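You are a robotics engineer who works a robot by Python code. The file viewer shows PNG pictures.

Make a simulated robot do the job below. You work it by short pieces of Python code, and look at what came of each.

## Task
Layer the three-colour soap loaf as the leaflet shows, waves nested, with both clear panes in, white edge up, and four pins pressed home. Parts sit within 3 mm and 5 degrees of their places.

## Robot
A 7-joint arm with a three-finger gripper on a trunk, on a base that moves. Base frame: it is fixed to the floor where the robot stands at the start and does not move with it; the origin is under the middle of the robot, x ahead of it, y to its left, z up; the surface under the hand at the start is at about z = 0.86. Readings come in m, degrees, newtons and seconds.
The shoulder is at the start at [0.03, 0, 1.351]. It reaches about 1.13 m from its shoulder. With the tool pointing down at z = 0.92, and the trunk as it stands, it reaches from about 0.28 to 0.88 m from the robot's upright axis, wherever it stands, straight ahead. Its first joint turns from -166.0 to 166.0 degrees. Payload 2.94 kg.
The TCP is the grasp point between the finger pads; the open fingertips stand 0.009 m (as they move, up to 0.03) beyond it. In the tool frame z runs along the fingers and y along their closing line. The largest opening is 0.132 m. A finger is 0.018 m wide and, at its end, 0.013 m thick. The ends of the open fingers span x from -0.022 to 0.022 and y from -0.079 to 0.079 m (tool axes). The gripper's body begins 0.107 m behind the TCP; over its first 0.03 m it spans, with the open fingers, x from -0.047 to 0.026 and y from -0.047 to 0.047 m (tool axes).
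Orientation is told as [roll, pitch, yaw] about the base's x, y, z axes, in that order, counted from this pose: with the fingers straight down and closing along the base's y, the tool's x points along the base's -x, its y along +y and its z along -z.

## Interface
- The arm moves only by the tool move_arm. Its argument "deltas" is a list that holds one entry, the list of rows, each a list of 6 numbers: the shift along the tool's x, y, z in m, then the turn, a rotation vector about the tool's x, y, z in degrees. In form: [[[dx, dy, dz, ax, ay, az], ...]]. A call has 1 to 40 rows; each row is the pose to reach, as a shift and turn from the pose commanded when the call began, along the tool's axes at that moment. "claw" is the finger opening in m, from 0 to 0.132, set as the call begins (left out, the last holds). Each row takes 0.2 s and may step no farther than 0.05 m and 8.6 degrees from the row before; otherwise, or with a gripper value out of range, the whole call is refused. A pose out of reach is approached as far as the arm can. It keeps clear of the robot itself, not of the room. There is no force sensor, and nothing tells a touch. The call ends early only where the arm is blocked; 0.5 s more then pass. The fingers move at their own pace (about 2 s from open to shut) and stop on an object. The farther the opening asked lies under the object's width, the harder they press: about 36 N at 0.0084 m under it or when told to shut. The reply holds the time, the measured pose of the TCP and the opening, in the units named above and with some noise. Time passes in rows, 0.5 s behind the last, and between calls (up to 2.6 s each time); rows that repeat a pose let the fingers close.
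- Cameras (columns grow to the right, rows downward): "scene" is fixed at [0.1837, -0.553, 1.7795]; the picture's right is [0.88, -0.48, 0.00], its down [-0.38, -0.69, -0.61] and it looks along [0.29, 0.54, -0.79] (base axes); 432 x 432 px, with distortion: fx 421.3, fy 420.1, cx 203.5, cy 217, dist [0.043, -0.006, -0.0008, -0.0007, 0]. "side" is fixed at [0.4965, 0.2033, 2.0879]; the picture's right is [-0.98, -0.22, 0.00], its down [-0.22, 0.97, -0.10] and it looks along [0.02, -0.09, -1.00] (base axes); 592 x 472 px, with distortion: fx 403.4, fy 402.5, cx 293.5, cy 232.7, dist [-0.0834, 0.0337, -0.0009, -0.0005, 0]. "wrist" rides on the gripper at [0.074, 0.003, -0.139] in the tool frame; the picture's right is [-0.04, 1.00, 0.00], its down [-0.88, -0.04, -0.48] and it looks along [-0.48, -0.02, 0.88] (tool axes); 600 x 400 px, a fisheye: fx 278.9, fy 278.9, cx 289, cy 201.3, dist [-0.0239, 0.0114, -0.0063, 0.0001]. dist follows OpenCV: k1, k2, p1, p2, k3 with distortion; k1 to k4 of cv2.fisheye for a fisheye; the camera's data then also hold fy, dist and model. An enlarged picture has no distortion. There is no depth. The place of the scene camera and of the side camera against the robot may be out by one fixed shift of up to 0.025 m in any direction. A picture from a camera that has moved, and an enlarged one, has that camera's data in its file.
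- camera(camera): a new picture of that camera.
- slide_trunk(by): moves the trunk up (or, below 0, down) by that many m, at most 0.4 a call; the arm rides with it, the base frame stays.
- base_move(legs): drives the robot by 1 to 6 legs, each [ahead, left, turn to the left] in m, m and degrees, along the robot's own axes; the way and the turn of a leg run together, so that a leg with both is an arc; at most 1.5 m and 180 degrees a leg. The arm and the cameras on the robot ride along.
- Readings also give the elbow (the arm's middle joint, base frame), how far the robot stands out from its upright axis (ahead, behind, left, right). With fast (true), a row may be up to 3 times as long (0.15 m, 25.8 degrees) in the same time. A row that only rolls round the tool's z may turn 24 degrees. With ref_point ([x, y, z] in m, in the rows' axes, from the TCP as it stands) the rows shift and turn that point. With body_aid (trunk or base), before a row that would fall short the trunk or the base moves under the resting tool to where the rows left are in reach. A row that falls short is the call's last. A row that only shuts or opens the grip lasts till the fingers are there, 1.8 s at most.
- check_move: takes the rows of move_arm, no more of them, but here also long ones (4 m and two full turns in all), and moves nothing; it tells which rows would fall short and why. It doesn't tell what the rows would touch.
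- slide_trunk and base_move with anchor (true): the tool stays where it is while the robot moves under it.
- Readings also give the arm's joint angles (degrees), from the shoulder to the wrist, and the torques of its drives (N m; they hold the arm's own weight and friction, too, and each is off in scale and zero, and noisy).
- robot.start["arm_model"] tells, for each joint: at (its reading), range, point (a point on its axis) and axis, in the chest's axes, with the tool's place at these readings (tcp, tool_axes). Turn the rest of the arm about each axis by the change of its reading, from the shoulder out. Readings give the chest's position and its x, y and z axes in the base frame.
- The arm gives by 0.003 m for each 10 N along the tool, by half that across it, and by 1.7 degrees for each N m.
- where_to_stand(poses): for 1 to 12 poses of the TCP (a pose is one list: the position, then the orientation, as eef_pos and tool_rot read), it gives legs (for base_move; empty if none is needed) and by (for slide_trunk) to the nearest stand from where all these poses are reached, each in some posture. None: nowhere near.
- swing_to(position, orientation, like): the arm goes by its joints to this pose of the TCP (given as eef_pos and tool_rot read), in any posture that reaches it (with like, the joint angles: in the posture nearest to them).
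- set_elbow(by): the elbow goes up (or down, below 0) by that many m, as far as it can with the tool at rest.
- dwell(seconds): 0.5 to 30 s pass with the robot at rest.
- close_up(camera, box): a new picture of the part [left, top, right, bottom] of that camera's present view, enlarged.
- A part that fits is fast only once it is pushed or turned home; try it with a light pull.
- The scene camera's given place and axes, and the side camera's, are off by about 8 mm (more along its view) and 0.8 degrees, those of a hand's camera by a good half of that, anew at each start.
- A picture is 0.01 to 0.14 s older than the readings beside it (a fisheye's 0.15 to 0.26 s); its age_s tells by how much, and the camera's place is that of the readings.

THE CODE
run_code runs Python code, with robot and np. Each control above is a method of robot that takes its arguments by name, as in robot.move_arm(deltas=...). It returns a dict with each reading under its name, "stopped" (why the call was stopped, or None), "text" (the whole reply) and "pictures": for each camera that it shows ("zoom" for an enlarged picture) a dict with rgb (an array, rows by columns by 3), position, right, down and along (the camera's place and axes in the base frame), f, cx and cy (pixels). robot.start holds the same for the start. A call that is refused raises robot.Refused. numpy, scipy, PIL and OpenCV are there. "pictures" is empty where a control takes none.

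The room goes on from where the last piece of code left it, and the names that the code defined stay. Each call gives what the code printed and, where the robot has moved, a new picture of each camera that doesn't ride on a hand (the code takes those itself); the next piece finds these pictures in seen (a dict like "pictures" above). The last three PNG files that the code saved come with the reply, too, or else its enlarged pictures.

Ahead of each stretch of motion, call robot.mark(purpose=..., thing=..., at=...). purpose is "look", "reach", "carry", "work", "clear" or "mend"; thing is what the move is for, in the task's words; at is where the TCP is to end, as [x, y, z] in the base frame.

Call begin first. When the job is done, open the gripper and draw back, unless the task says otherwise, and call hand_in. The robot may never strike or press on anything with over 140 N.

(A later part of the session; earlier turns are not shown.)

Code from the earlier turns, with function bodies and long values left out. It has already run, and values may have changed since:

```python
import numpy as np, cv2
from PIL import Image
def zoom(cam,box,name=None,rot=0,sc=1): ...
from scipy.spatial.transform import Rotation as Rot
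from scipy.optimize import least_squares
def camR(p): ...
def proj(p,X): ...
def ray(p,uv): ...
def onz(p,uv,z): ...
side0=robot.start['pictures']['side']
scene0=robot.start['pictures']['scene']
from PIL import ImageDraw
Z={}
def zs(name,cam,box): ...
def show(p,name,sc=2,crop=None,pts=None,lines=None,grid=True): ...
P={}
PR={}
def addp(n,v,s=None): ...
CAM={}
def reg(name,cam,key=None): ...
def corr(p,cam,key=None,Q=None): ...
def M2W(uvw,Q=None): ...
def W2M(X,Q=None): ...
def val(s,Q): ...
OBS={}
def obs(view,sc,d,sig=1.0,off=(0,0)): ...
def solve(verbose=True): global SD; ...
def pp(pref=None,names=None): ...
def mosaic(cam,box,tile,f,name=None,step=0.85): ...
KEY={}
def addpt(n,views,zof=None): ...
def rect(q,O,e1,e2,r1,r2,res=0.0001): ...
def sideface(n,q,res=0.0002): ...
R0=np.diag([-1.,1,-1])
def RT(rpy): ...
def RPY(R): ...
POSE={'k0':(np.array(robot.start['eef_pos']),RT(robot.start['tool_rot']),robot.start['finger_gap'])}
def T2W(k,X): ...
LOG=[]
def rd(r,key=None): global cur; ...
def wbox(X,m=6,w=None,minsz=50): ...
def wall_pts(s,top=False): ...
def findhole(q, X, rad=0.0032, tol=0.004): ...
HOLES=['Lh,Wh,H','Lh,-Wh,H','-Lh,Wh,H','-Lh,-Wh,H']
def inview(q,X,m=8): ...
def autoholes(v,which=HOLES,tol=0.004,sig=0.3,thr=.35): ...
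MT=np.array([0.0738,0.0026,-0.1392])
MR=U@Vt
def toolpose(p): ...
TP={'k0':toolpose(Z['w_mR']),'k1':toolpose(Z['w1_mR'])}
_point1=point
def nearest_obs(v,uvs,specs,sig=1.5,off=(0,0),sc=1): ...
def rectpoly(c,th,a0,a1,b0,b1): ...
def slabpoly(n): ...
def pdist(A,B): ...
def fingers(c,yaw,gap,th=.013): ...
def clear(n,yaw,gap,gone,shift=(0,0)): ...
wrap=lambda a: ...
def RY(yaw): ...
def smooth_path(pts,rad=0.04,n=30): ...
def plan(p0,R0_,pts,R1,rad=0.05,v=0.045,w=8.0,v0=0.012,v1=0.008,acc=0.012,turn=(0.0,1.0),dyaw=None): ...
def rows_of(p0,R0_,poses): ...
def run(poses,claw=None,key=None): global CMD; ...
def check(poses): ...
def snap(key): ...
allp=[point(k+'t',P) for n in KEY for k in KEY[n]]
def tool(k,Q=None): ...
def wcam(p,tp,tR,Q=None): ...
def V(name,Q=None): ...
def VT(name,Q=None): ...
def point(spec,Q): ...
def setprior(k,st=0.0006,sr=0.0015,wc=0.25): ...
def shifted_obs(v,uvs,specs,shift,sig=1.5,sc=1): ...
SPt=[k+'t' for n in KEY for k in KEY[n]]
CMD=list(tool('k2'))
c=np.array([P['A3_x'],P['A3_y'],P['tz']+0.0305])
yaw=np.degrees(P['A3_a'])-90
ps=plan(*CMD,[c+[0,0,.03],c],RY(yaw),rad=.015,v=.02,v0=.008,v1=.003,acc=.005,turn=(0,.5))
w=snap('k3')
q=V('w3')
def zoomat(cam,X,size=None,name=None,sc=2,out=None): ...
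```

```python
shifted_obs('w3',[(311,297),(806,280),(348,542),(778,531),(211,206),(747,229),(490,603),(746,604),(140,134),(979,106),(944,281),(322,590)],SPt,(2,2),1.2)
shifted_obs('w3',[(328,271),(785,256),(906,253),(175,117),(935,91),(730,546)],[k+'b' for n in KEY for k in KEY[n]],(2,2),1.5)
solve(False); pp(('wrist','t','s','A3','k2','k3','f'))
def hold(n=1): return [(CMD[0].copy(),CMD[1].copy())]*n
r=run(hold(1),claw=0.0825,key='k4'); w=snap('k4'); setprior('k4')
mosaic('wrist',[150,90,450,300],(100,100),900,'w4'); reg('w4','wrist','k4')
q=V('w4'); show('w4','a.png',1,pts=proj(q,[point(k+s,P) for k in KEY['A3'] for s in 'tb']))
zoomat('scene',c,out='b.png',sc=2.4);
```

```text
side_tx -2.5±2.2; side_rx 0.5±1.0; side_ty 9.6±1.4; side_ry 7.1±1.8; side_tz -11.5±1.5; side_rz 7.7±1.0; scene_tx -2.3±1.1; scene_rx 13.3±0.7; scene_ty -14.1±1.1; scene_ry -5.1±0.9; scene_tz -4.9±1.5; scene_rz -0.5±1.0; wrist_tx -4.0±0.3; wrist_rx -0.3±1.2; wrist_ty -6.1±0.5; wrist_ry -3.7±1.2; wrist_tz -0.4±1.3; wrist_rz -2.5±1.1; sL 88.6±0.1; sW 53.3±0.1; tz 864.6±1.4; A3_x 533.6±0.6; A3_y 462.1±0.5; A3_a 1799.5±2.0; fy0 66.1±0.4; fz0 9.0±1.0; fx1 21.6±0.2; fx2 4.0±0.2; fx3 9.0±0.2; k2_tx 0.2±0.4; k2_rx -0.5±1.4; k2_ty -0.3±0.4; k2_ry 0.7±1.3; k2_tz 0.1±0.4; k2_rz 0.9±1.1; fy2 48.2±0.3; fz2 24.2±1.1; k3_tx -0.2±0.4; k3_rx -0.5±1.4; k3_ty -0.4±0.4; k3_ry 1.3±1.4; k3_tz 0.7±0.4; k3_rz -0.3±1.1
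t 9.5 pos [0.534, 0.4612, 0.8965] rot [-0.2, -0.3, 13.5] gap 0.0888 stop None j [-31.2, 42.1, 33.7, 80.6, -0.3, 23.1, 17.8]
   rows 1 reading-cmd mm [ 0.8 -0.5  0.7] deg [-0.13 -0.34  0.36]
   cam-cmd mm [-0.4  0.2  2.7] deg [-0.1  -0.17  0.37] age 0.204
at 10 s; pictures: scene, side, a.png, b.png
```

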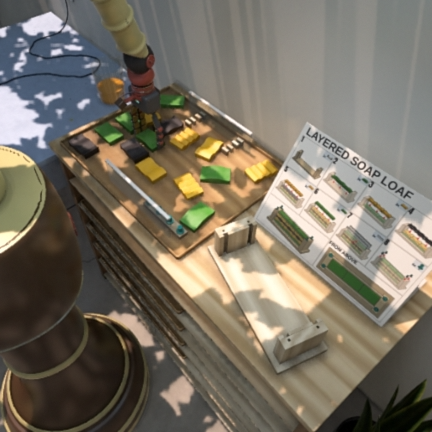

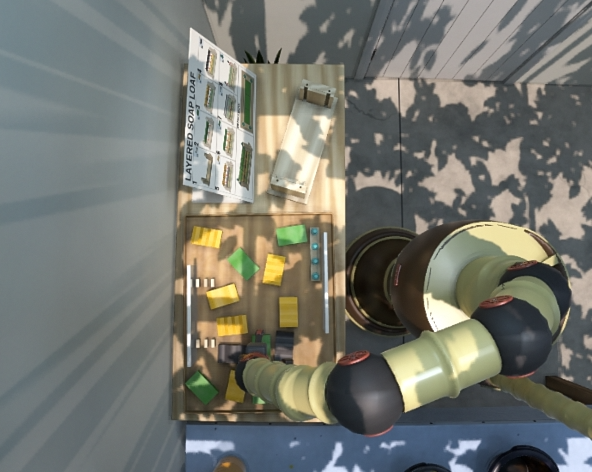

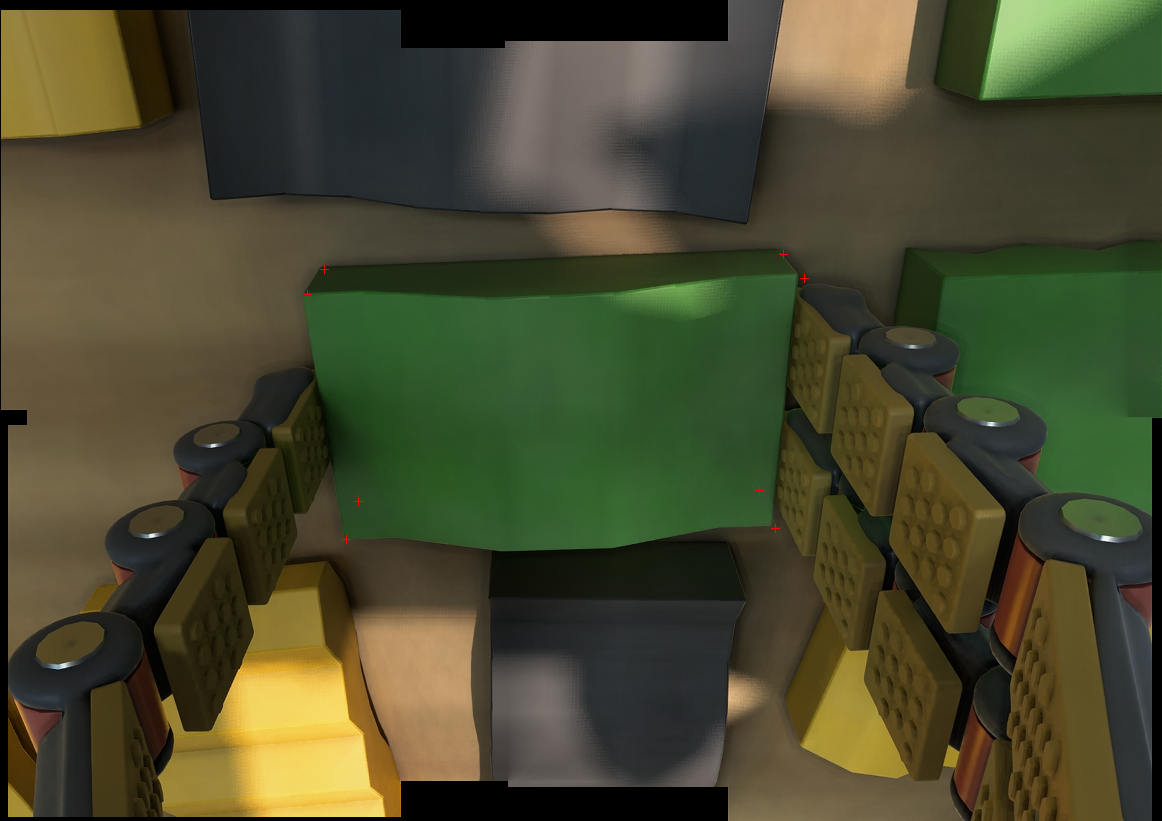

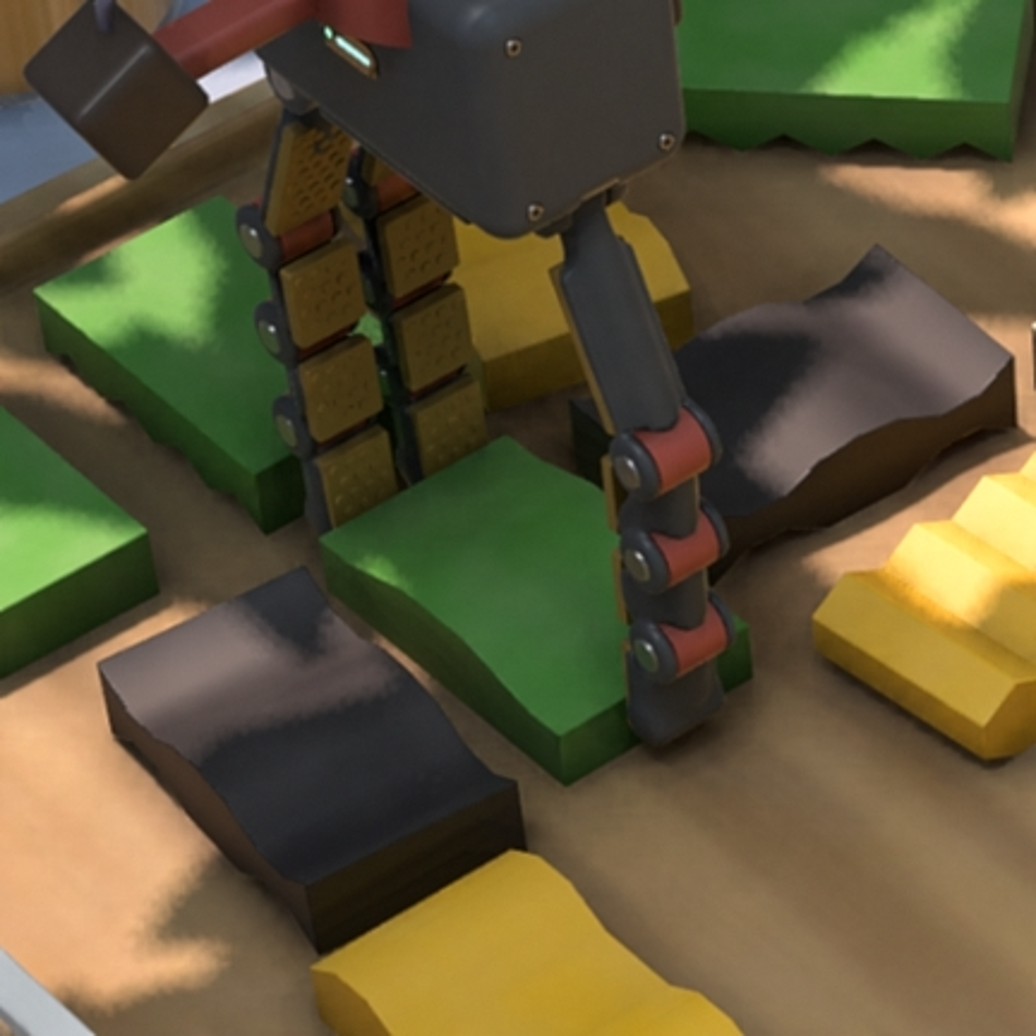

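```python
PROF={'A':([0]*9,[14.4,14.4,17.5,20.5,20.5,20.5,17.5,14.4,14.4]),
'B':([0,0,3,6.1,6.1,6.1,3,0,0],[14.4,20.5,20.5,14.4,14.4,14.4,20.5,20.5,14.4]),
'C':([0,6.1,6.1,0,0,0,6.1,6.1,0],[20.4,14.4,14.4,19.5,20.4,19.5,14.4,14.4,20.4]),
'D':([6,0,0,5,6,5,0,0,6],[13.6,19.5,13.6,19.5,13.6,19.5,13.6,19.5,13.6]),
'E':([0,5.9,0,5.9,0,5.9,0,5.9,0],[17.3]*9)}
def boxH(lo,hi): return (np.vstack([np.eye(3),-np.eye(3)]),np.r_[hi,-np.array(lo)])
def xfH(H,p,R): A=H[0]@R.T; return (A,H[1]+A@p)
def slab_model(t):
    L,W=P['sL'],P['sW']; x=np.linspace(-L/2,L/2,9); b,tp=[np.array(a)/1000. for a in PROF[t]]; E=[];S=[]
    for s in(-1,1):
        for i in range(8):
            E.append(([x[i],s*W/2,tp[i]],[x[i+1],s*W/2,tp[i+1]]))
            if t=='A': E.append(([x[i],s*W/2,b[i]],[x[i+1],s*W/2,b[i+1]]))
        i=0 if s<0 else 8
        E+=[([x[i],-W/2,tp[i]],[x[i],W/2,tp[i]]),([x[i],-W/2,b[i]],[x[i],W/2,b[i]])]
        for s2 in(-1,1): E.append(([x[i],s2*W/2,b[i]],[x[i],s2*W/2,tp[i]]))
    for i in range(8):
        mt=(tp[i+1]-tp[i])/(x[i+1]-x[i]); mb=(b[i+1]-b[i])/(x[i+1]-x[i])
        S.append((np.array([[1,0,0],[-1,0,0],[0,1,0],[0,-1,0],[-mt,0,1],[mb,0,-1.]]),np.array([x[i+1]+(.0004 if i<7 else 0),-x[i]+(.0004 if i else 0),W/2,W/2,tp[i]-mt*x[i],mb*x[i]-b[i]])))
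    return np.array(E),S
def mould_model():
    # local x=v (far), y=u (left), z=w
    E=[];S=[]; Lin,Lb,Lo,Wo,W1,W2,H=[P[k] for k in('Lin','Lb','Lo','Wo','Ws1','Ws2','H')]
    for s in(-1,1):
        pl=[(-Wo,Lo),(Wo,Lo),(Wo,Lin),(W2,Lin),(W2,Lb),(W1,Lb),(W1,Lin),(-W1,Lin),(-W1,Lb),(-W2,Lb),(-W2,Lin),(-Wo,Lin)]
        for i in range(12):
            a,b=pl[i],pl[(i+1)%12]
            E.append(([a[0],s*a[1],H],[b[0],s*b[1],H]))
            if a[1]!=Lb or b[1]!=Lb: E.append(([a[0],s*a[1],0],[b[0],s*b[1],0]))
            if a[1]!=Lb: E.append(([a[0],s*a[1],0],[a[0],s*a[1],H]))
        for v0,v1,u0,u1 in((-Wo,Wo,Lb,Lo),(-Wo,-W2,Lin,Lo),(W2,Wo,Lin,Lo),(-W1,W1,Lin,Lo)):
            S.append(boxH([v0,min(s*u0,s*u1),0],[v1,max(s*u0,s*u1),H]))
    return np.array(E),S
def fz(gap): return 0.030-0.060+np.sqrt(0.060**2-(gap/2-0.0205)**2)
def finger_solids(gap):
    z=fz(gap); g=gap/2-.0005
    return [boxH([-.024,g,z-.022],[.024,g+.014,z+.001]),boxH([-.026,g,-.06],[.026,g+.019,z-.018]),boxH([-.011,-g-.014,z-.022],[.011,-g,z+.001]),boxH([-.013,-g-.019,-.06],[.013,-g,z-.018]),
            boxH([-.026,.018,-.11],[.026,g+.019,-.04]),boxH([-.013,-g-.019,-.11],[.013,-.018,-.04]),boxH([-.05,-.05,-.2],[.028,.05,-.105])]
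def visible(o,X,solids,eps=0.0003):
    vis=np.ones(len(X),bool); D=X-o
    for A,b in solids:
        nb=np.linalg.norm(A,axis=1); num=(b-eps*nb-A@o)[None,:]; den=D@A.T
        with np.errstate(divide='ignore',invalid='ignore'): t=num/den
        t0=np.where(den<0,t,-np.inf).max(1); t1=np.where(den>0,t,np.inf).min(1)
        vis&=~((np.maximum(t0,0)<np.minimum(t1,1)))
    return vis
def sample_edges(E,step=0.0015,margin=0.0012):
    X=[];T=[];I=[]
    for i,(a,b) in enumerate(E):
        l=np.linalg.norm(b-a); n=max(1,int((l-2*margin)/step))
        for s in (np.arange(n)+.5)/n: X.append(a+(b-a)/l*(margin+s*(l-2*margin))); T.append((b-a)/l); I.append(i)
    return np.array(X),np.array(T),np.array(I)
def feat(q):
    if 'feat' not in q:
        im=cv2.GaussianBlur(q['rgb'].astype(np.float32),(0,0),0.9); q['feat']=np.log(im+12)
    return q['feat']
def search(q,X,T,rng,thr=0.012):
    u=proj(q,X); t=proj(q,X+T*1e-4)-u; t/=np.linalg.norm(t,axis=1)[:,None]+1e-12; n=np.c_[-t[:,1],t[:,0]]
    m=np.linalg.norm(X-q['position'],axis=1)/q['f']; c=(X-q['position'])@q['along']; m=c/q['f']
    k=np.linspace(-1,1,41); rp=np.maximum(rng/m,2.5); G=0; F=feat(q); h,w=F.shape[:2]
    for dt in(-3,-1.5,0,1.5,3):
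        g=[]
        for dn in(-.75,.75):
            xy=u[:,None,:]+n[:,None,:]*(k[None,:,None]*rp[:,None,None]+dn)+t[:,None,:]*dt
            g.append(cv2.remap(F,xy[...,0].astype(np.float32),xy[...,1].astype(np.float32),cv2.INTER_LINEAR))
        G=G+(g[1]-g[0])/7.5
    lum=G.mean(2); M=np.sqrt(lum**2+3*((G-lum[...,None])**2).mean(2)); Mw=M*(1-.5*k**2)[None,:]
    pk=np.zeros_like(M,bool); pk[:,1:-1]=(M[:,1:-1]>=M[:,2:])&(M[:,1:-1]>=M[:,:-2]); j=np.argmax(Mw*pk,1); j=np.clip(j,1,39); i=np.arange(len(u))
    a,b,c_=M[i,j-1],M[i,j],M[i,j+1]; off=np.clip(.5*(a-c_)/np.minimum(a-2*b+c_,-1e-9),-.5,.5)
    d=(k[j]+off*.05)*rp; ok=pk[i,j]&(b>thr)&(u>rp[:,None]+4).all(1)&(u<np.array([w,h])-rp[:,None]-4).all(1)&(c>0)
    ui=np.clip(u.astype(int),0,[w-1,h-1]); ok&=q['rgb'][ui[:,1],ui[:,0]].sum(1)>6
    return u+n*d[:,None],n,m,ok,b
def fit_edges(qs,model,p0,R0_,occ=(),sig=(.003,.003,.003,.03,.03,.03),rngs=(.003,.002,.001,.0006,.0005),pts=None,step=0.0015,s_e=0.0004):
    E,S=model; XL,TL,I=sample_edges(E,step); x=np.zeros(6); sig=np.array(sig)
    pose=lambda x:(p0+R0_@x[:3],R0_@Rot.from_rotvec(x[3:]).as_matrix())
    for rng in rngs:
        p,R=pose(x); X=p+XL@R.T; T=TL@R.T; sol=[xfH(h,p,R) for h in S]+list(occ); D=[]
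        for q in qs:
            v=np.where(visible(q['position'],X,sol))[0]
            if len(v)==0: continue
            u,n,m,ok,b=search(q,X[v],T[v],rng); D.append((q,v[ok],u[ok],n[ok],m[ok]))
        def er(x):
            p,R=pose(x); return np.concatenate([((proj(q,p+XL[v]@R.T)-u)*n).sum(1)*m for q,v,u,n,m in D])
        def res(x):
            e=er(x); sc=rng/4; e=np.sign(e)*sc*np.sqrt(np.log1p((e/sc)**2))/s_e; ex=[]
            if pts:
                p,R=pose(x)
                for q,xl,uv in pts: X=p+R@xl; ex+=list((proj(q,X)[0]-uv)*((X-q['position'])@q['along'])/q['f']/0.00005)
            return np.r_[e,ex,x/sig]
        s=least_squares(res,x,x_scale=sig); x=s.x
    e=er(x); p,R=pose(x); C=np.linalg.inv(s.jac.T@s.jac)
    return dict(p=p,R=R,x=x,n=len(e),inl=(np.abs(e)<.00025).mean(),med=np.median(np.abs(e)),sd=np.sqrt(np.diag(C)),D=D,XL=XL,sol=sol)
def overlay(q,fits,name,sc=1,crop=None):
    im=show(q,None,sc,crop); d=ImageDraw.Draw(im); x0,y0=crop[:2] if crop else (0,0)
    for f,qq in fits:
        X=f['p']+f['XL']@f['R'].T; X=X[visible(qq['position'],X,f['sol'])]
        for u in proj(qq,X):
            a,b=(u[0]-x0+.5)*sc-.5,(u[1]-y0+.5)*sc-.5; d.ellipse([a-.9,b-.9,a+.9,b+.9],fill=(255,0,255))
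    im.save(name)
def Rz(a): return Rot.from_euler('z',a,degrees=True).as_matrix()
def inhand(view,t,lengthwise,zb,gap,x0=0.):
    q=VT(view); R=R0@Rz(90 if lengthwise else 0)
    sig=(.0005,.003,.002,.02,.01,.02) if lengthwise else (.003,.0005,.002,.01,.02,.02)
    f=fit_edges([q],slab_model(t),np.array([x0,0,zb]),R,finger_solids(gap),sig=sig); f['q']=q
    print('in hand: p',np.round(f['p']*1000,2),'rot',np.round(np.degrees(f['x'][3:]),2),'n',f['n'],'inl %.2f'%f['inl'],'sd',np.round(f['sd']*1000,2)); return f
print(fz(.132),fz(.096),fz(.0888),fz(.053),fz(.01))
H=inhand('w4','A',True,0.032,0.0888); overlay(H['q'],[(H,H['q'])],'a.png',1.5,(250,200,900,620))
```

```text
0.009112018613208907 0.023326822519253852 0.02503444376024891 0.029699246226397198 0.027963350489770687
in hand: p [ 1.65  0.42 30.54] rot [0.72 0.01 0.02] n 172 inl 0.93 sd [0.09 0.14 0.24 4.15 6.71 2.77]
at 10 s; pictures: a.png
```

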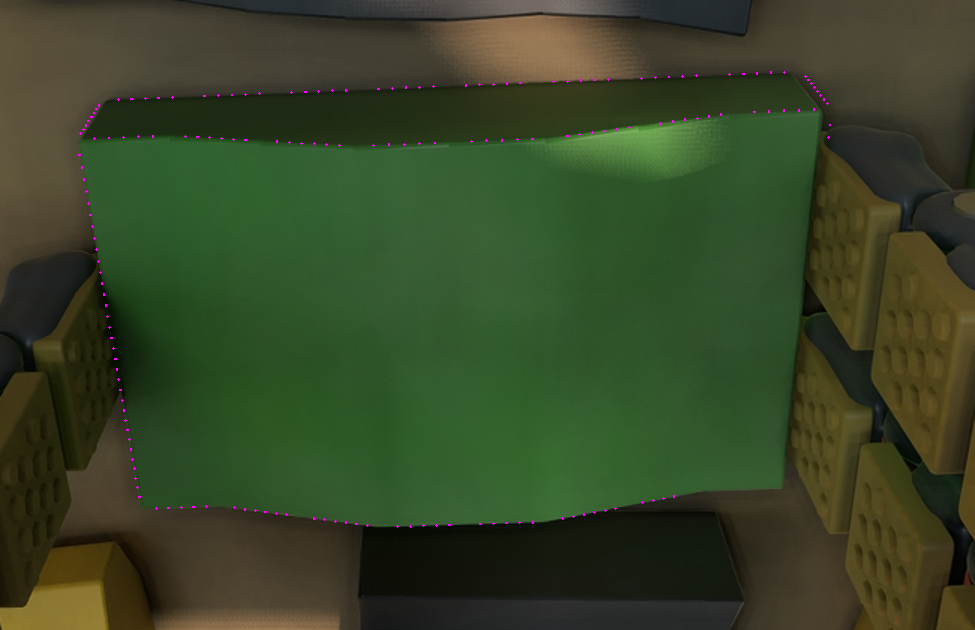

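```python
def finger_solids(gap):
    z=fz(gap); g=gap/2+.0008
    return [boxH([-.023,g,z-.022],[.023,g+.013,z+.001]),boxH([-.025,g,-.06],[.025,g+.018,z-.018]),boxH([-.010,-g-.013,z-.022],[.010,-g,z+.001]),boxH([-.012,-g-.018,-.06],[.012,-g,z-.018]),
            boxH([-.026,.018,-.11],[.026,g+.019,-.05]),boxH([-.013,-g-.019,-.11],[.013,-.018,-.05]),boxH([-.05,-.05,-.2],[.028,.05,-.105])]
H=inhand('w4','A',True,0.032,0.0888); overlay(H['q'],[(H,H['q'])],'a.png',1.5,(250,200,900,620))
def MR_(): return Rz(np.degrees(P['ma']))
mc=M2W([0,0,0])[0]; ma=np.degrees(P['ma'])
robot.mark(purpose='carry',thing='green bottom slab',at=[round(float(x),3) for x in mc+[0,0,.032]])
CMD=[(tool('k4')[0]+CMD[0])/2,CMD[1]]
p0=CMD[0]
ps=plan(*CMD,[[p0[0],p0[1],1.0],[mc[0],mc[1]+.22,1.035],[mc[0],mc[1],1.035],mc+[0,0,.032+.022]],RY(ma),rad=[0,.07,.05,.055,0],v0=.006,v1=.005,turn=(.12,.75))
r=run(ps,key='k5'); w=snap('k5'); setprior('k5'); show(w,'b.png',2)
```

```text
in hand: p [ 0.49 -0.08 32.25] rot [-0.44 -0.3   0.11] n 200 inl 0.81 sd [0.07 0.13 0.2  4.18 6.77 3.  ]
t 14.8 pos [0.5449, -0.1813, 0.9282] rot [-0.2, -0.3, -3.9] gap 0.0888 stop None j [33.3, 41.1, 32.2, 77.7, 0.0, 28.3, -29.5]
   rows 21 reading-cmd mm [ 1.6 -0.2 -2.4] deg [-0.22 -0.28  0.46]
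   cam-cmd mm [ 1.9 -0.3  0.5] deg [-0.26 -0.19  0.35] age 0.22
at 15 s; pictures: scene, side, a.png, b.png
```

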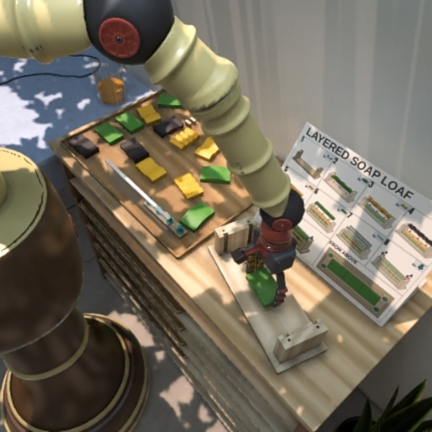

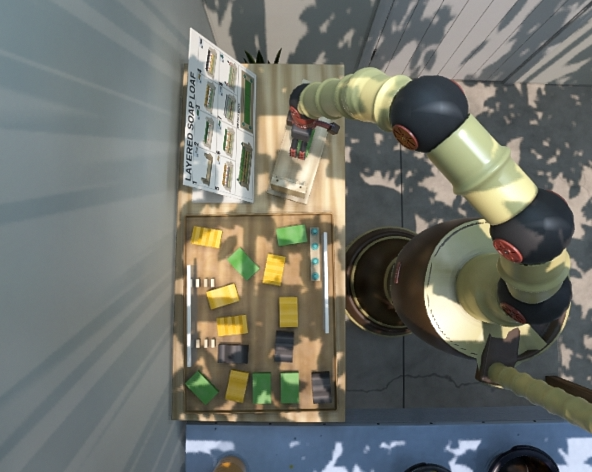

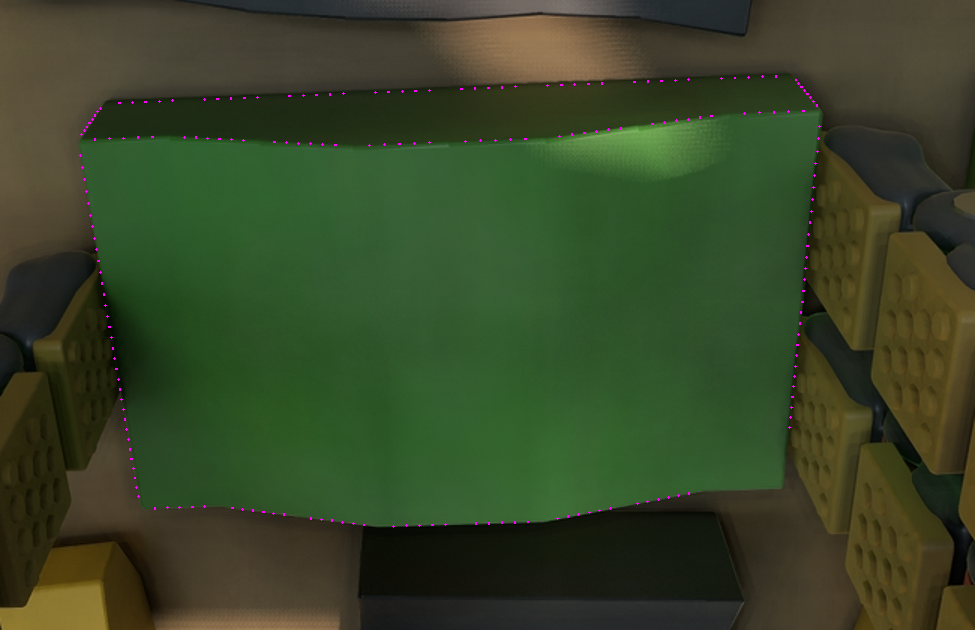

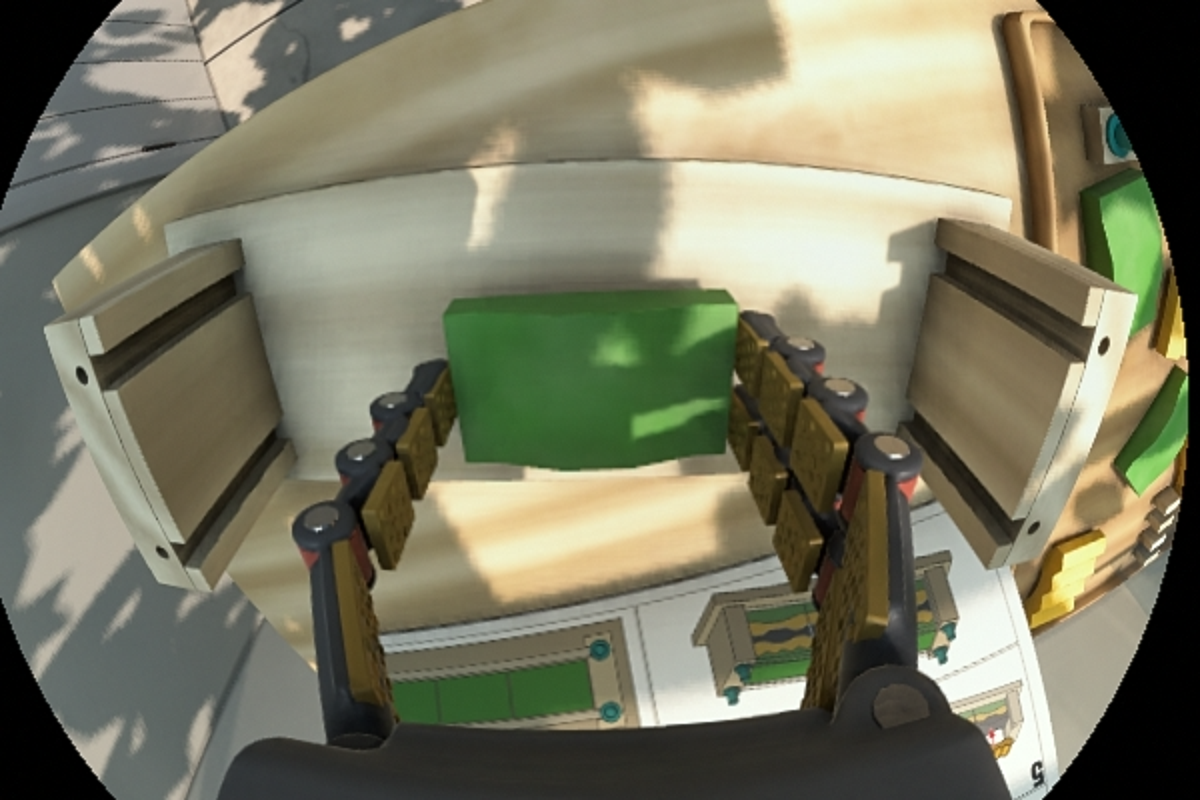

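```python
def wzoom(name,key,Xtool,m=8,minsz=50):
    w=wcam(Z[key],np.zeros(3),np.eye(3)); uv=proj(w,Xtool); lo=uv.min(0)-m; hi=uv.max(0)+m; c=(lo+hi)/2; h=np.maximum((hi-lo)/2,minsz/2)
    box=[int(max(0,c[0]-h[0])),int(max(0,c[1]-h[1])),int(min(600,c[0]+h[0])),int(min(400,c[1]+h[1]))]
    if box[2]-box[0]<15 or box[3]-box[1]<15: return None
    zs(name,'wrist',box); reg(name,'wrist',key); return VT(name)
def qxf(q,p,R):
    # express camera q in the frame (p,R)
    o=dict(q); o['position']=R.T@(q['position']-p)
    for k in('right','down','along'): o[k]=R.T@q[k]
    return o
def see_mould(key,occ,out=None,rngs=(.004,.002,.001,.0006,.0005)):
    tp,tR=tool(key); p0=tR.T@(M2W([0,0,0])[0]-tp); Rm=tR.T@MR_(); qs=[]
    for s in(1,-1):
        X=(wall_pts(s)-tp)@tR; q=wzoom(f'{key}_m{s}',key,X)
        if q is not None: qs.append(q)
    mm=mould_model(); pts=[]; sol=[xfH(h,p0,Rm) for h in mm[1]]+list(occ); w=VT(key)
    for h in HOLES:
        u,v,ww=[val(s,P) for s in h.split(',')]; xl=np.array([v,u,ww]); X=p0+Rm@xl
        ring=X+np.array([[.005,0,0],[-.005,0,0],[0,.005,0],[0,-.005,0],[0,0,0]])@Rm.T; uv=proj(w,ring)
        if not visible(w['position'],ring,sol).all() or (uv<4).any() or (uv>[596,396]).any() or np.hypot(*(uv-[289,201]).T).max()>292 or h in PINNED: continue
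        nm=f'{key}_h{HOLES.index(h)}'; q=wzoom(nm,key,ring,6,44); uv,Y,mx,r=findhole(qxf(q,p0,Rm),xl,tol=.005)
        ok=mx>.35 and abs(r-.0031)<.0003; print('  hole',h,np.round((Y-xl)[:2]*1000,2),'score %.2f r %.2f'%(mx,r*1000),'' if ok else 'REJ')
        if ok: pts.append((q,xl,uv)); OBS.setdefault(nm,{})[h]=(uv,1.0)
    f=fit_edges(qs,mm,p0,Rm,occ,sig=(.003,.003,.003,.006,.006,.006),rngs=rngs,pts=pts,step=.002); f['qs']=qs
    print('mould: d',np.round(f['x'][:3]*1000,2),'rot',np.round(np.degrees(f['x'][3:]),2),'n',f['n'],'inl %.2f'%f['inl'],'holes',len(pts),'sd',np.round(f['sd']*1000,2),'hole res mm',[np.round((proj(q,f['p']+f['R']@xl)[0]-uv)*((f['p']+f['R']@xl-q['position'])@q['along'])/q['f']*1000,2).tolist() for q,xl,uv in pts])
    if out:
        ims=[]
        for q in qs: overlay(q,[(f,q)],'t.png',1); ims.append(np.array(Image.open('t.png')))
        Image.fromarray(np.hstack(ims)).save(out)
    return f
PINNED=[]
def handview(key,name=None):
    name=name or key+'_c'; mosaic('wrist',[195,60,405,300],(110,125),1100,name); reg(name,'wrist',key); return name
w=snap('k5'); v=handview('k5'); H=inhand(v,'A',True,0.032,0.0888); overlay(H['q'],[(H,H['q'])],'b.png',1)
F=see_mould('k5',H['sol'],'a.png')
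def rel(F,H):
    d=F['R'].T@(H['p']-F['p']); R=F['R'].T@H['R']; e=R[:,0]*np.sign(R[1,0])
    print('slab in mould: v %.2f u %.2f w %.2f'%tuple(d*1000),'yaw %.2f'%np.degrees(np.arctan2(-e[0],e[1])),'tilt',np.round(np.degrees(R[:2,2]),2)); return d,R
rel(F,H);
```

```text
cam-cmd mm [ 1.9 -0.3  0.5] deg [-0.26 -0.19  0.35] age 0.22
in hand: p [ 0.53 -0.1  32.42] rot [ 0.26 -0.03  0.19] n 191 inl 0.85 sd [0.06 0.12 0.16 4.37 6.57 3.06]
  hole Lh,Wh,H [-2.38 -1.23] score 0.80 r 3.03 
  hole Lh,-Wh,H [-1.52 -1.36] score 1.13 r 3.03 
  hole -Lh,Wh,H [-2.01  2.86] score 0.99 r 2.99 
  hole -Lh,-Wh,H [-1.08  2.84] score 1.20 r 2.97 
mould: d [-0.77  0.72 -1.42] rot [0.03 0.03 0.1 ] n 824 inl 0.64 holes 4 sd [0.03 0.06 0.02 0.42 0.46 0.3 ] hole res mm [[-0.02, -0.04], [0.04, -0.0], [0.0, -0.07], [-0.1, -0.0]]
slab in mould: v 2.07 u -1.04 w 21.34 yaw 0.53 tilt [-0.05  0.21]
at 15 s; pictures: b.png, t.png, a.png
```

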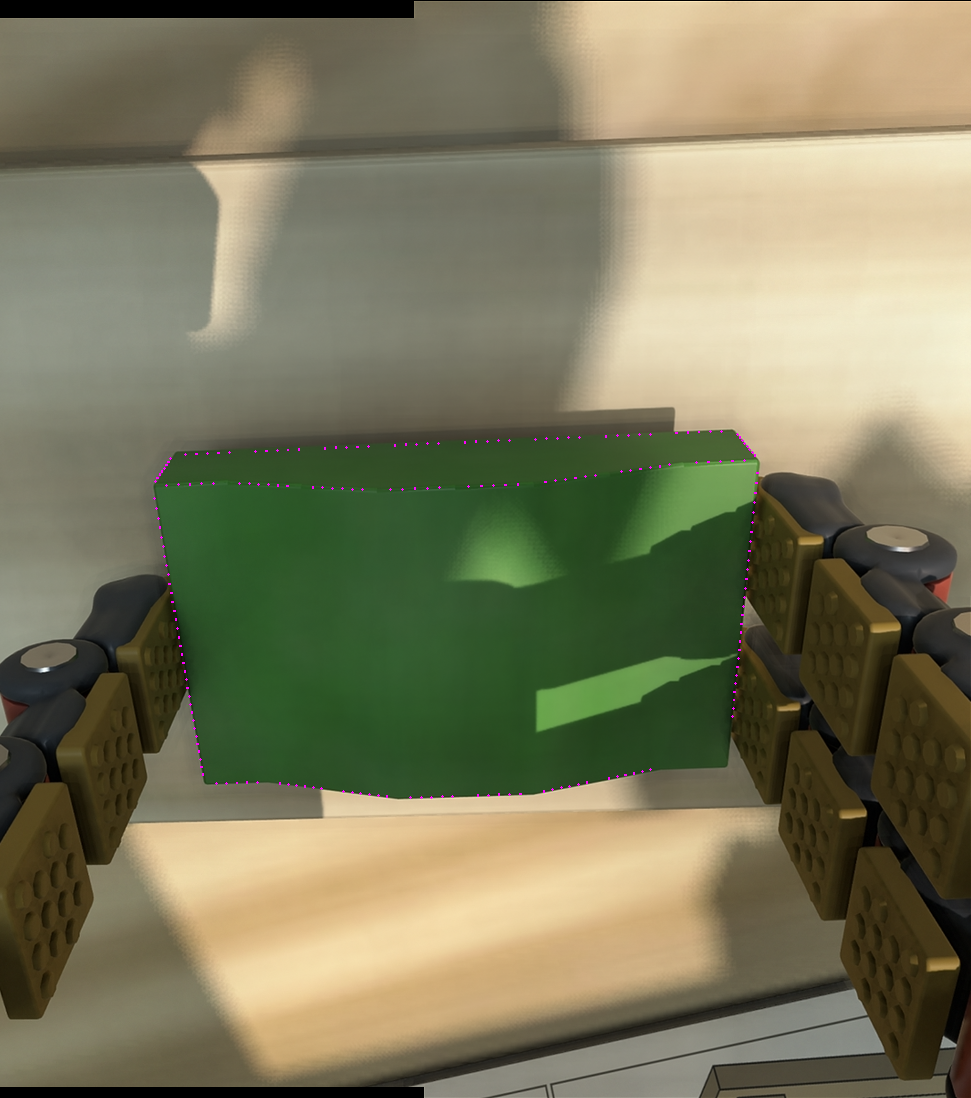

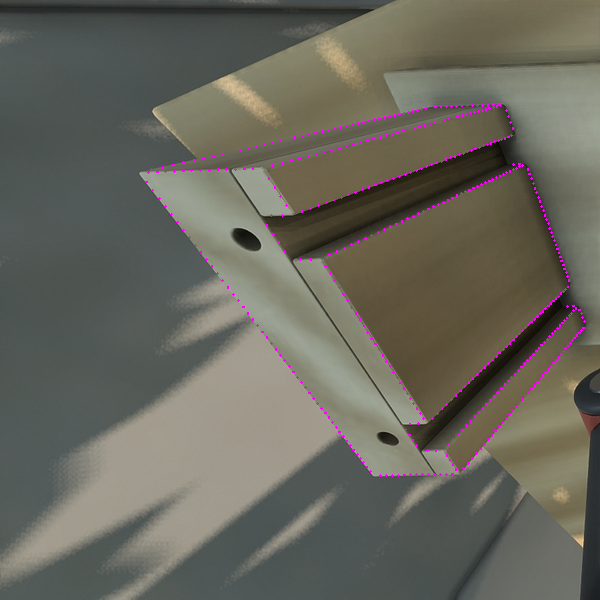

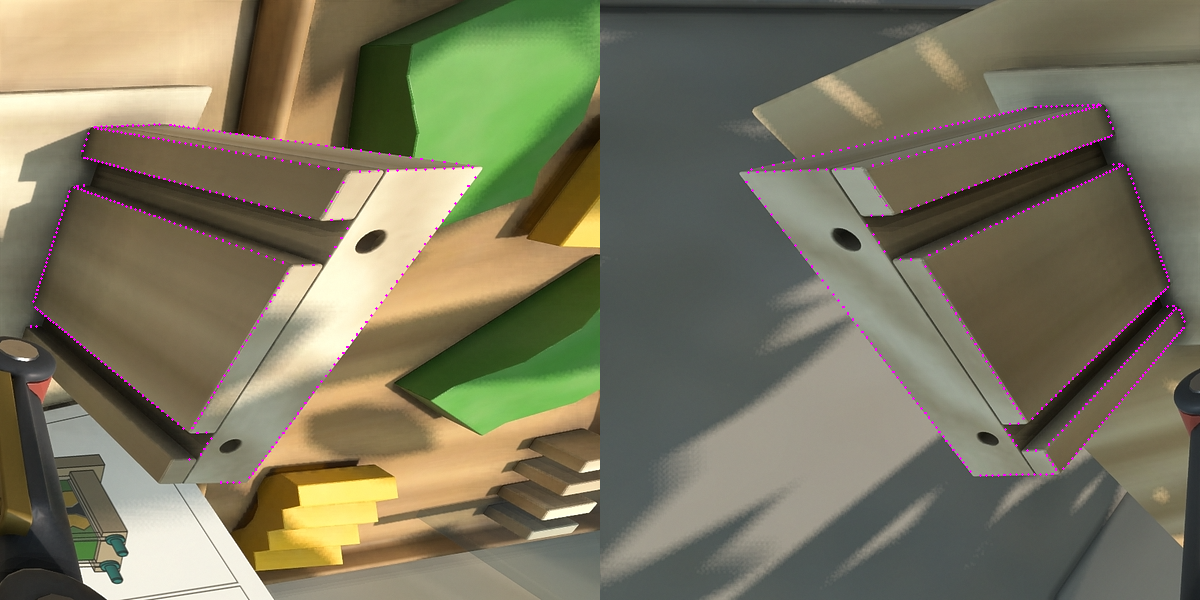

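```python
def goal_for(F,H,v,u,w,dyaw=0.,level=False):
    # commanded pose that puts the held thing at (v,u,w) in the mould, long axis along u
    R=F['R'].T@H['R']; e=R[:,0]*np.sign(R[1,0]); yaw=np.degrees(np.arctan2(-e[0],e[1]))-dyaw
    dm=Rz(-yaw)
    if level:
        z=(dm@R)[:,2]; ax=np.cross(z,[0,0,1]); dm=Rot.from_rotvec(ax).as_matrix()@dm
    dR=F['R']@dm@F['R'].T; dp=F['p']+F['R']@np.array([v,u,w])-dR@H['p']
    return CMD[0]+CMD[1]@dp,CMD[1]@dR
g,Rg=goal_for(F,H,0,0,-0.0005)
ps=plan(*CMD,[g+[0,0,.010],g],Rg,rad=.006,v=.008,v0=.005,v1=.002,acc=.002,turn=(0,.5))
r=run(ps,key='k6')
```

```text
t 16.1 pos [0.5435, -0.1804, 0.9099] rot [-0.1, -0.1, -4.5] gap 0.0888 stop None j [33.3, 43.1, 32.7, 76.6, 0.0, 27.1, -29.0]
   rows 5 reading-cmd mm [ 2.3 -0.6  1.1] deg [-0.11 -0.09  0.39]
at 16 s; pictures: scene, side
```

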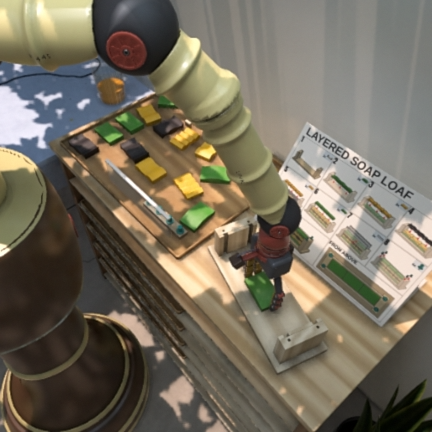

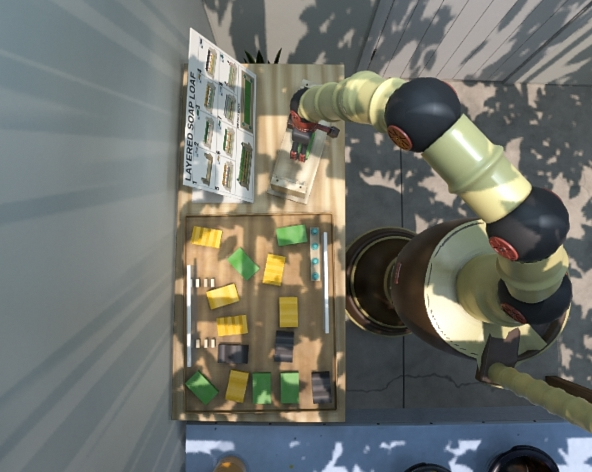

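```python
def overlay(q,fits,name,sc=1,crop=None):
    im=show(q,None,sc,crop); d=ImageDraw.Draw(im); x0,y0=crop[:2] if crop else (0,0)
    for f,qq in fits:
        X=f['p']+f['XL']@f['R'].T; X=X[visible(qq['position'],X,f['sol'])]
        for u in proj(qq,X):
            a,b=(u[0]-x0+.5)*sc-.5,(u[1]-y0+.5)*sc-.5; d.ellipse([a-.9,b-.9,a+.9,b+.9],fill=(255,0,255))
    if name and name!='t.png': im.save(name)
    elif name: im.save('/tmp/t.png')
    return np.array(im)
_see=see_mould
def see_mould(key,occ,out=None,**k):
    f=_see(key,occ,None,**k)
    if out: Image.fromarray(np.hstack([overlay(q,[(f,q)],None) for q in f['qs']])).save(out)
    return f
w=snap('k6'); setprior('k6'); v=handview('k6'); H=inhand(v,'A',True,0.032,0.0888); overlay(H['q'],[(H,H['q'])],'b.png',1)
F=see_mould('k6',H['sol']); rel(F,H); print(cur['joint torques'],LOG[-2]['joint torques'])
```

```text
cam-cmd mm [ 0.7 -1.2  0.5] deg [-0.29 -0.12  0.27] age 0.215
in hand: p [ 0.56 -0.1  32.38] rot [ 0.14 -0.06  0.19] n 200 inl 0.80 sd [0.06 0.12 0.17 4.76 6.55 2.85]
  hole Lh,Wh,H [-0.57 -2.21] score 0.81 r 3.01 
  hole Lh,-Wh,H [ 0.04 -2.14] score 1.41 r 3.05 
  hole -Lh,Wh,H [-0.77  0.72] score 0.96 r 3.01 
  hole -Lh,-Wh,H [-0.01  0.58] score 1.17 r 3.05 
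mould: d [ 0.29 -0.86 -0.79] rot [ 0.02  0.08 -0.01] n 1289 inl 0.44 holes 4 sd [0.03 0.06 0.02 0.32 0.41 0.27] hole res mm [[-0.03, -0.03], [0.04, 0.02], [-0.03, -0.03], [-0.04, -0.03]]
slab in mould: v -1.03 u 1.21 w 1.58 yaw 0.03 tilt [-0.04  0.11]
[-1.22, -42.99, -22.82, -8.72, 0.27, -0.34, -0.12] [-0.8, -44.55, -24.94, -9.5, 0.0, -0.12, 0.0]
at 16 s; pictures: b.png
```

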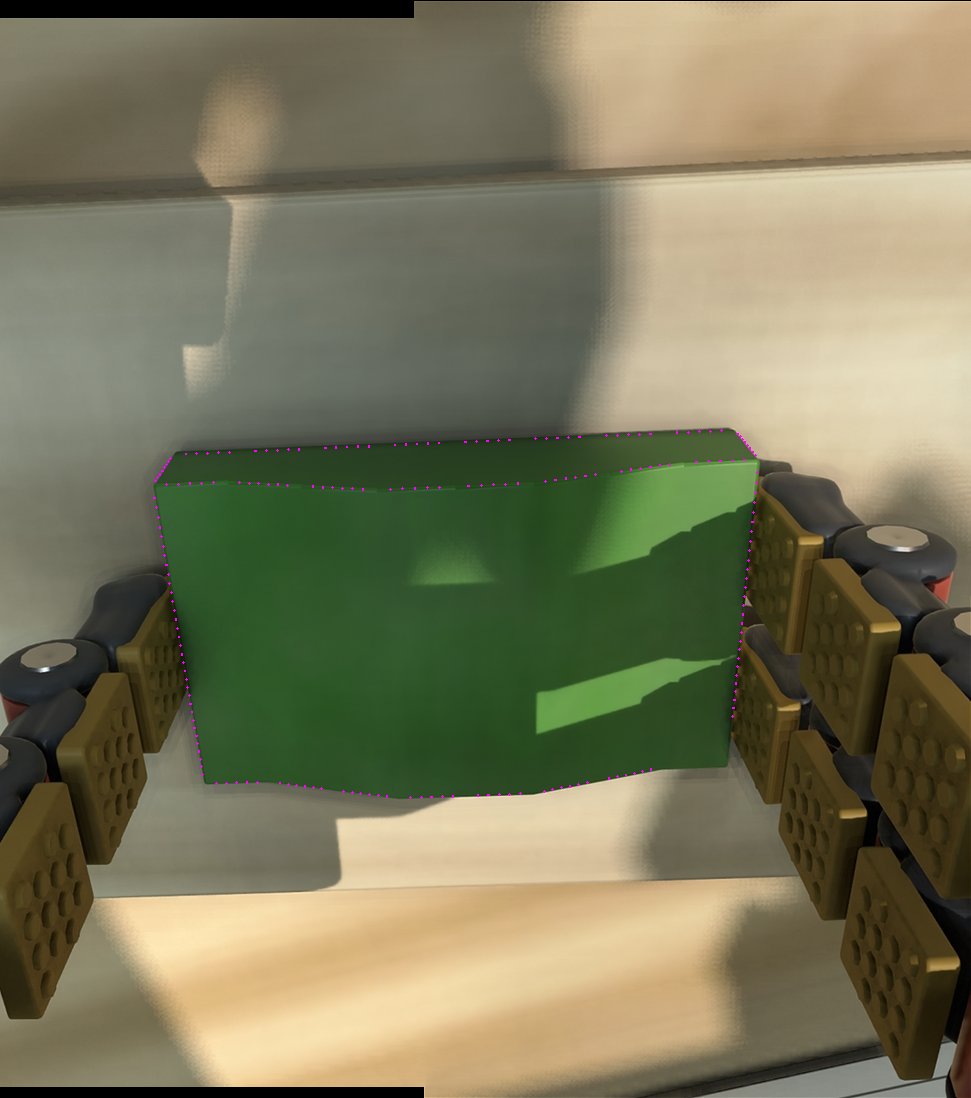

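```python
g,Rg=goal_for(F,H,-0.0001,0.0001,0.0006)
r=run([((CMD[0]+g)/2,Rg),(g,Rg)],key='k7')
w=snap('k7'); setprior('k7'); F=see_mould('k7',H['sol']); rel(F,H); print(cur['joint torques'])
```

```text
t 16.7 pos [0.544, -0.1804, 0.9099] rot [-0.1, -0.1, -4.5] gap 0.0888 stop None j [33.3, 43.3, 32.6, 76.4, 0.1, 27.3, -29.1]
   rows 2 reading-cmd mm [1.9 0.6 2.1] deg [-0.11 -0.09  0.42]
   cam-cmd mm [ 0.3 -0.   1.4] deg [-0.25 -0.13  0.35] age 0.213
  hole Lh,Wh,H [ 0.18 -0.94] score 0.80 r 3.05 
  hole Lh,-Wh,H [ 0.24 -0.8 ] score 1.43 r 3.08 
  hole -Lh,Wh,H [ 0.04 -0.41] score 0.98 r 3.04 
  hole -Lh,-Wh,H [ 0.14 -0.59] score 1.17 r 3.09 
mould: d [ 0.08 -0.73 -0.1 ] rot [ 0.01  0.1  -0.02] n 1293 inl 0.45 holes 4 sd [0.03 0.06 0.02 0.32 0.41 0.27] hole res mm [[-0.01, -0.05], [0.03, 0.03], [-0.07, -0.07], [-0.02, 0.01]]
slab in mould: v -0.34 u 1.11 w 0.86 yaw 0.06 tilt [-0.07  0.08]
[0.11, -40.52, -23.3, -10.08, -0.12, -1.08, 0.08]
at 17 s; pictures: scene, side, 188_zoom.png, 189_zoom.png, 190_zoom.png
```

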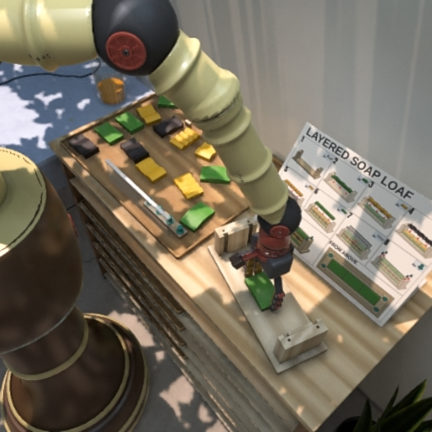

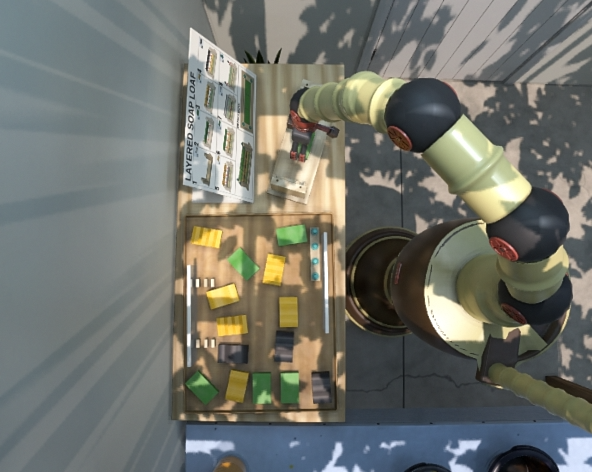

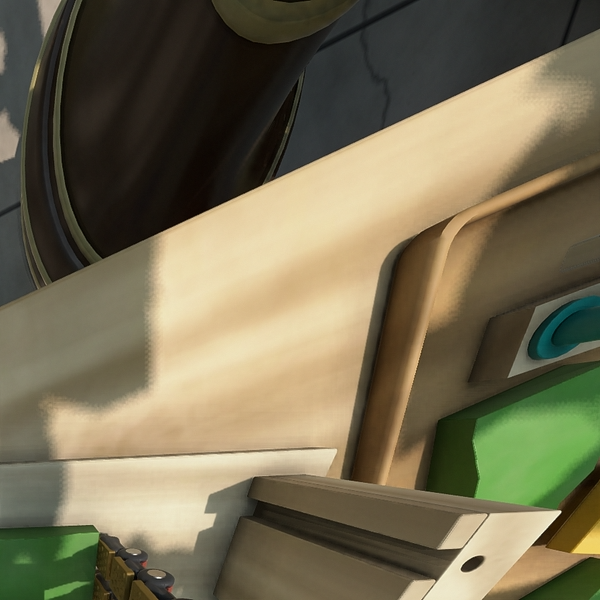

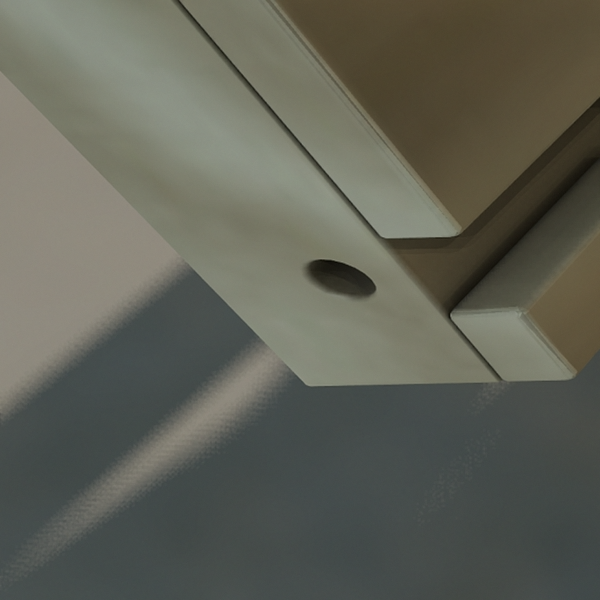

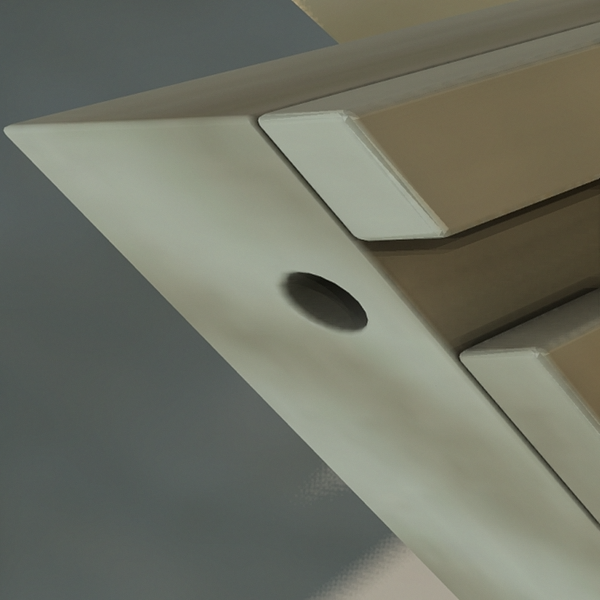

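```python
w=snap('k7'); v=handview('k7'); H=inhand(v,'A',True,0.032,0.0888); F=see_mould('k7',H['sol']); rel(F,H)
zoomat('scene',mc,out='b.png',sc=2.4);
```

```text
cam-cmd mm [ 0.3 -0.   1.4] deg [-0.25 -0.13  0.35] age 0.213
in hand: p [ 0.57 -0.09 32.34] rot [ 0.08 -0.03  0.2 ] n 200 inl 0.84 sd [0.06 0.12 0.17 4.78 6.66 2.83]
  hole Lh,Wh,H [ 0.18 -0.92] score 0.80 r 3.07 
  hole Lh,-Wh,H [ 0.23 -0.81] score 1.41 r 3.08 
  hole -Lh,Wh,H [ 0.02 -0.41] score 0.97 r 3.03 
  hole -Lh,-Wh,H [ 0.14 -0.59] score 1.20 r 3.08 
mould: d [ 0.08 -0.74 -0.1 ] rot [ 0.01  0.1  -0.01] n 1287 inl 0.47 holes 4 sd [0.03 0.06 0.02 0.31 0.41 0.26] hole res mm [[-0.02, -0.05], [0.04, 0.02], [-0.06, -0.06], [-0.02, 0.01]]
slab in mould: v -0.35 u 1.13 w 0.90 yaw 0.06 tilt [-0.13  0.12]
at 17 s; pictures: b.png
```

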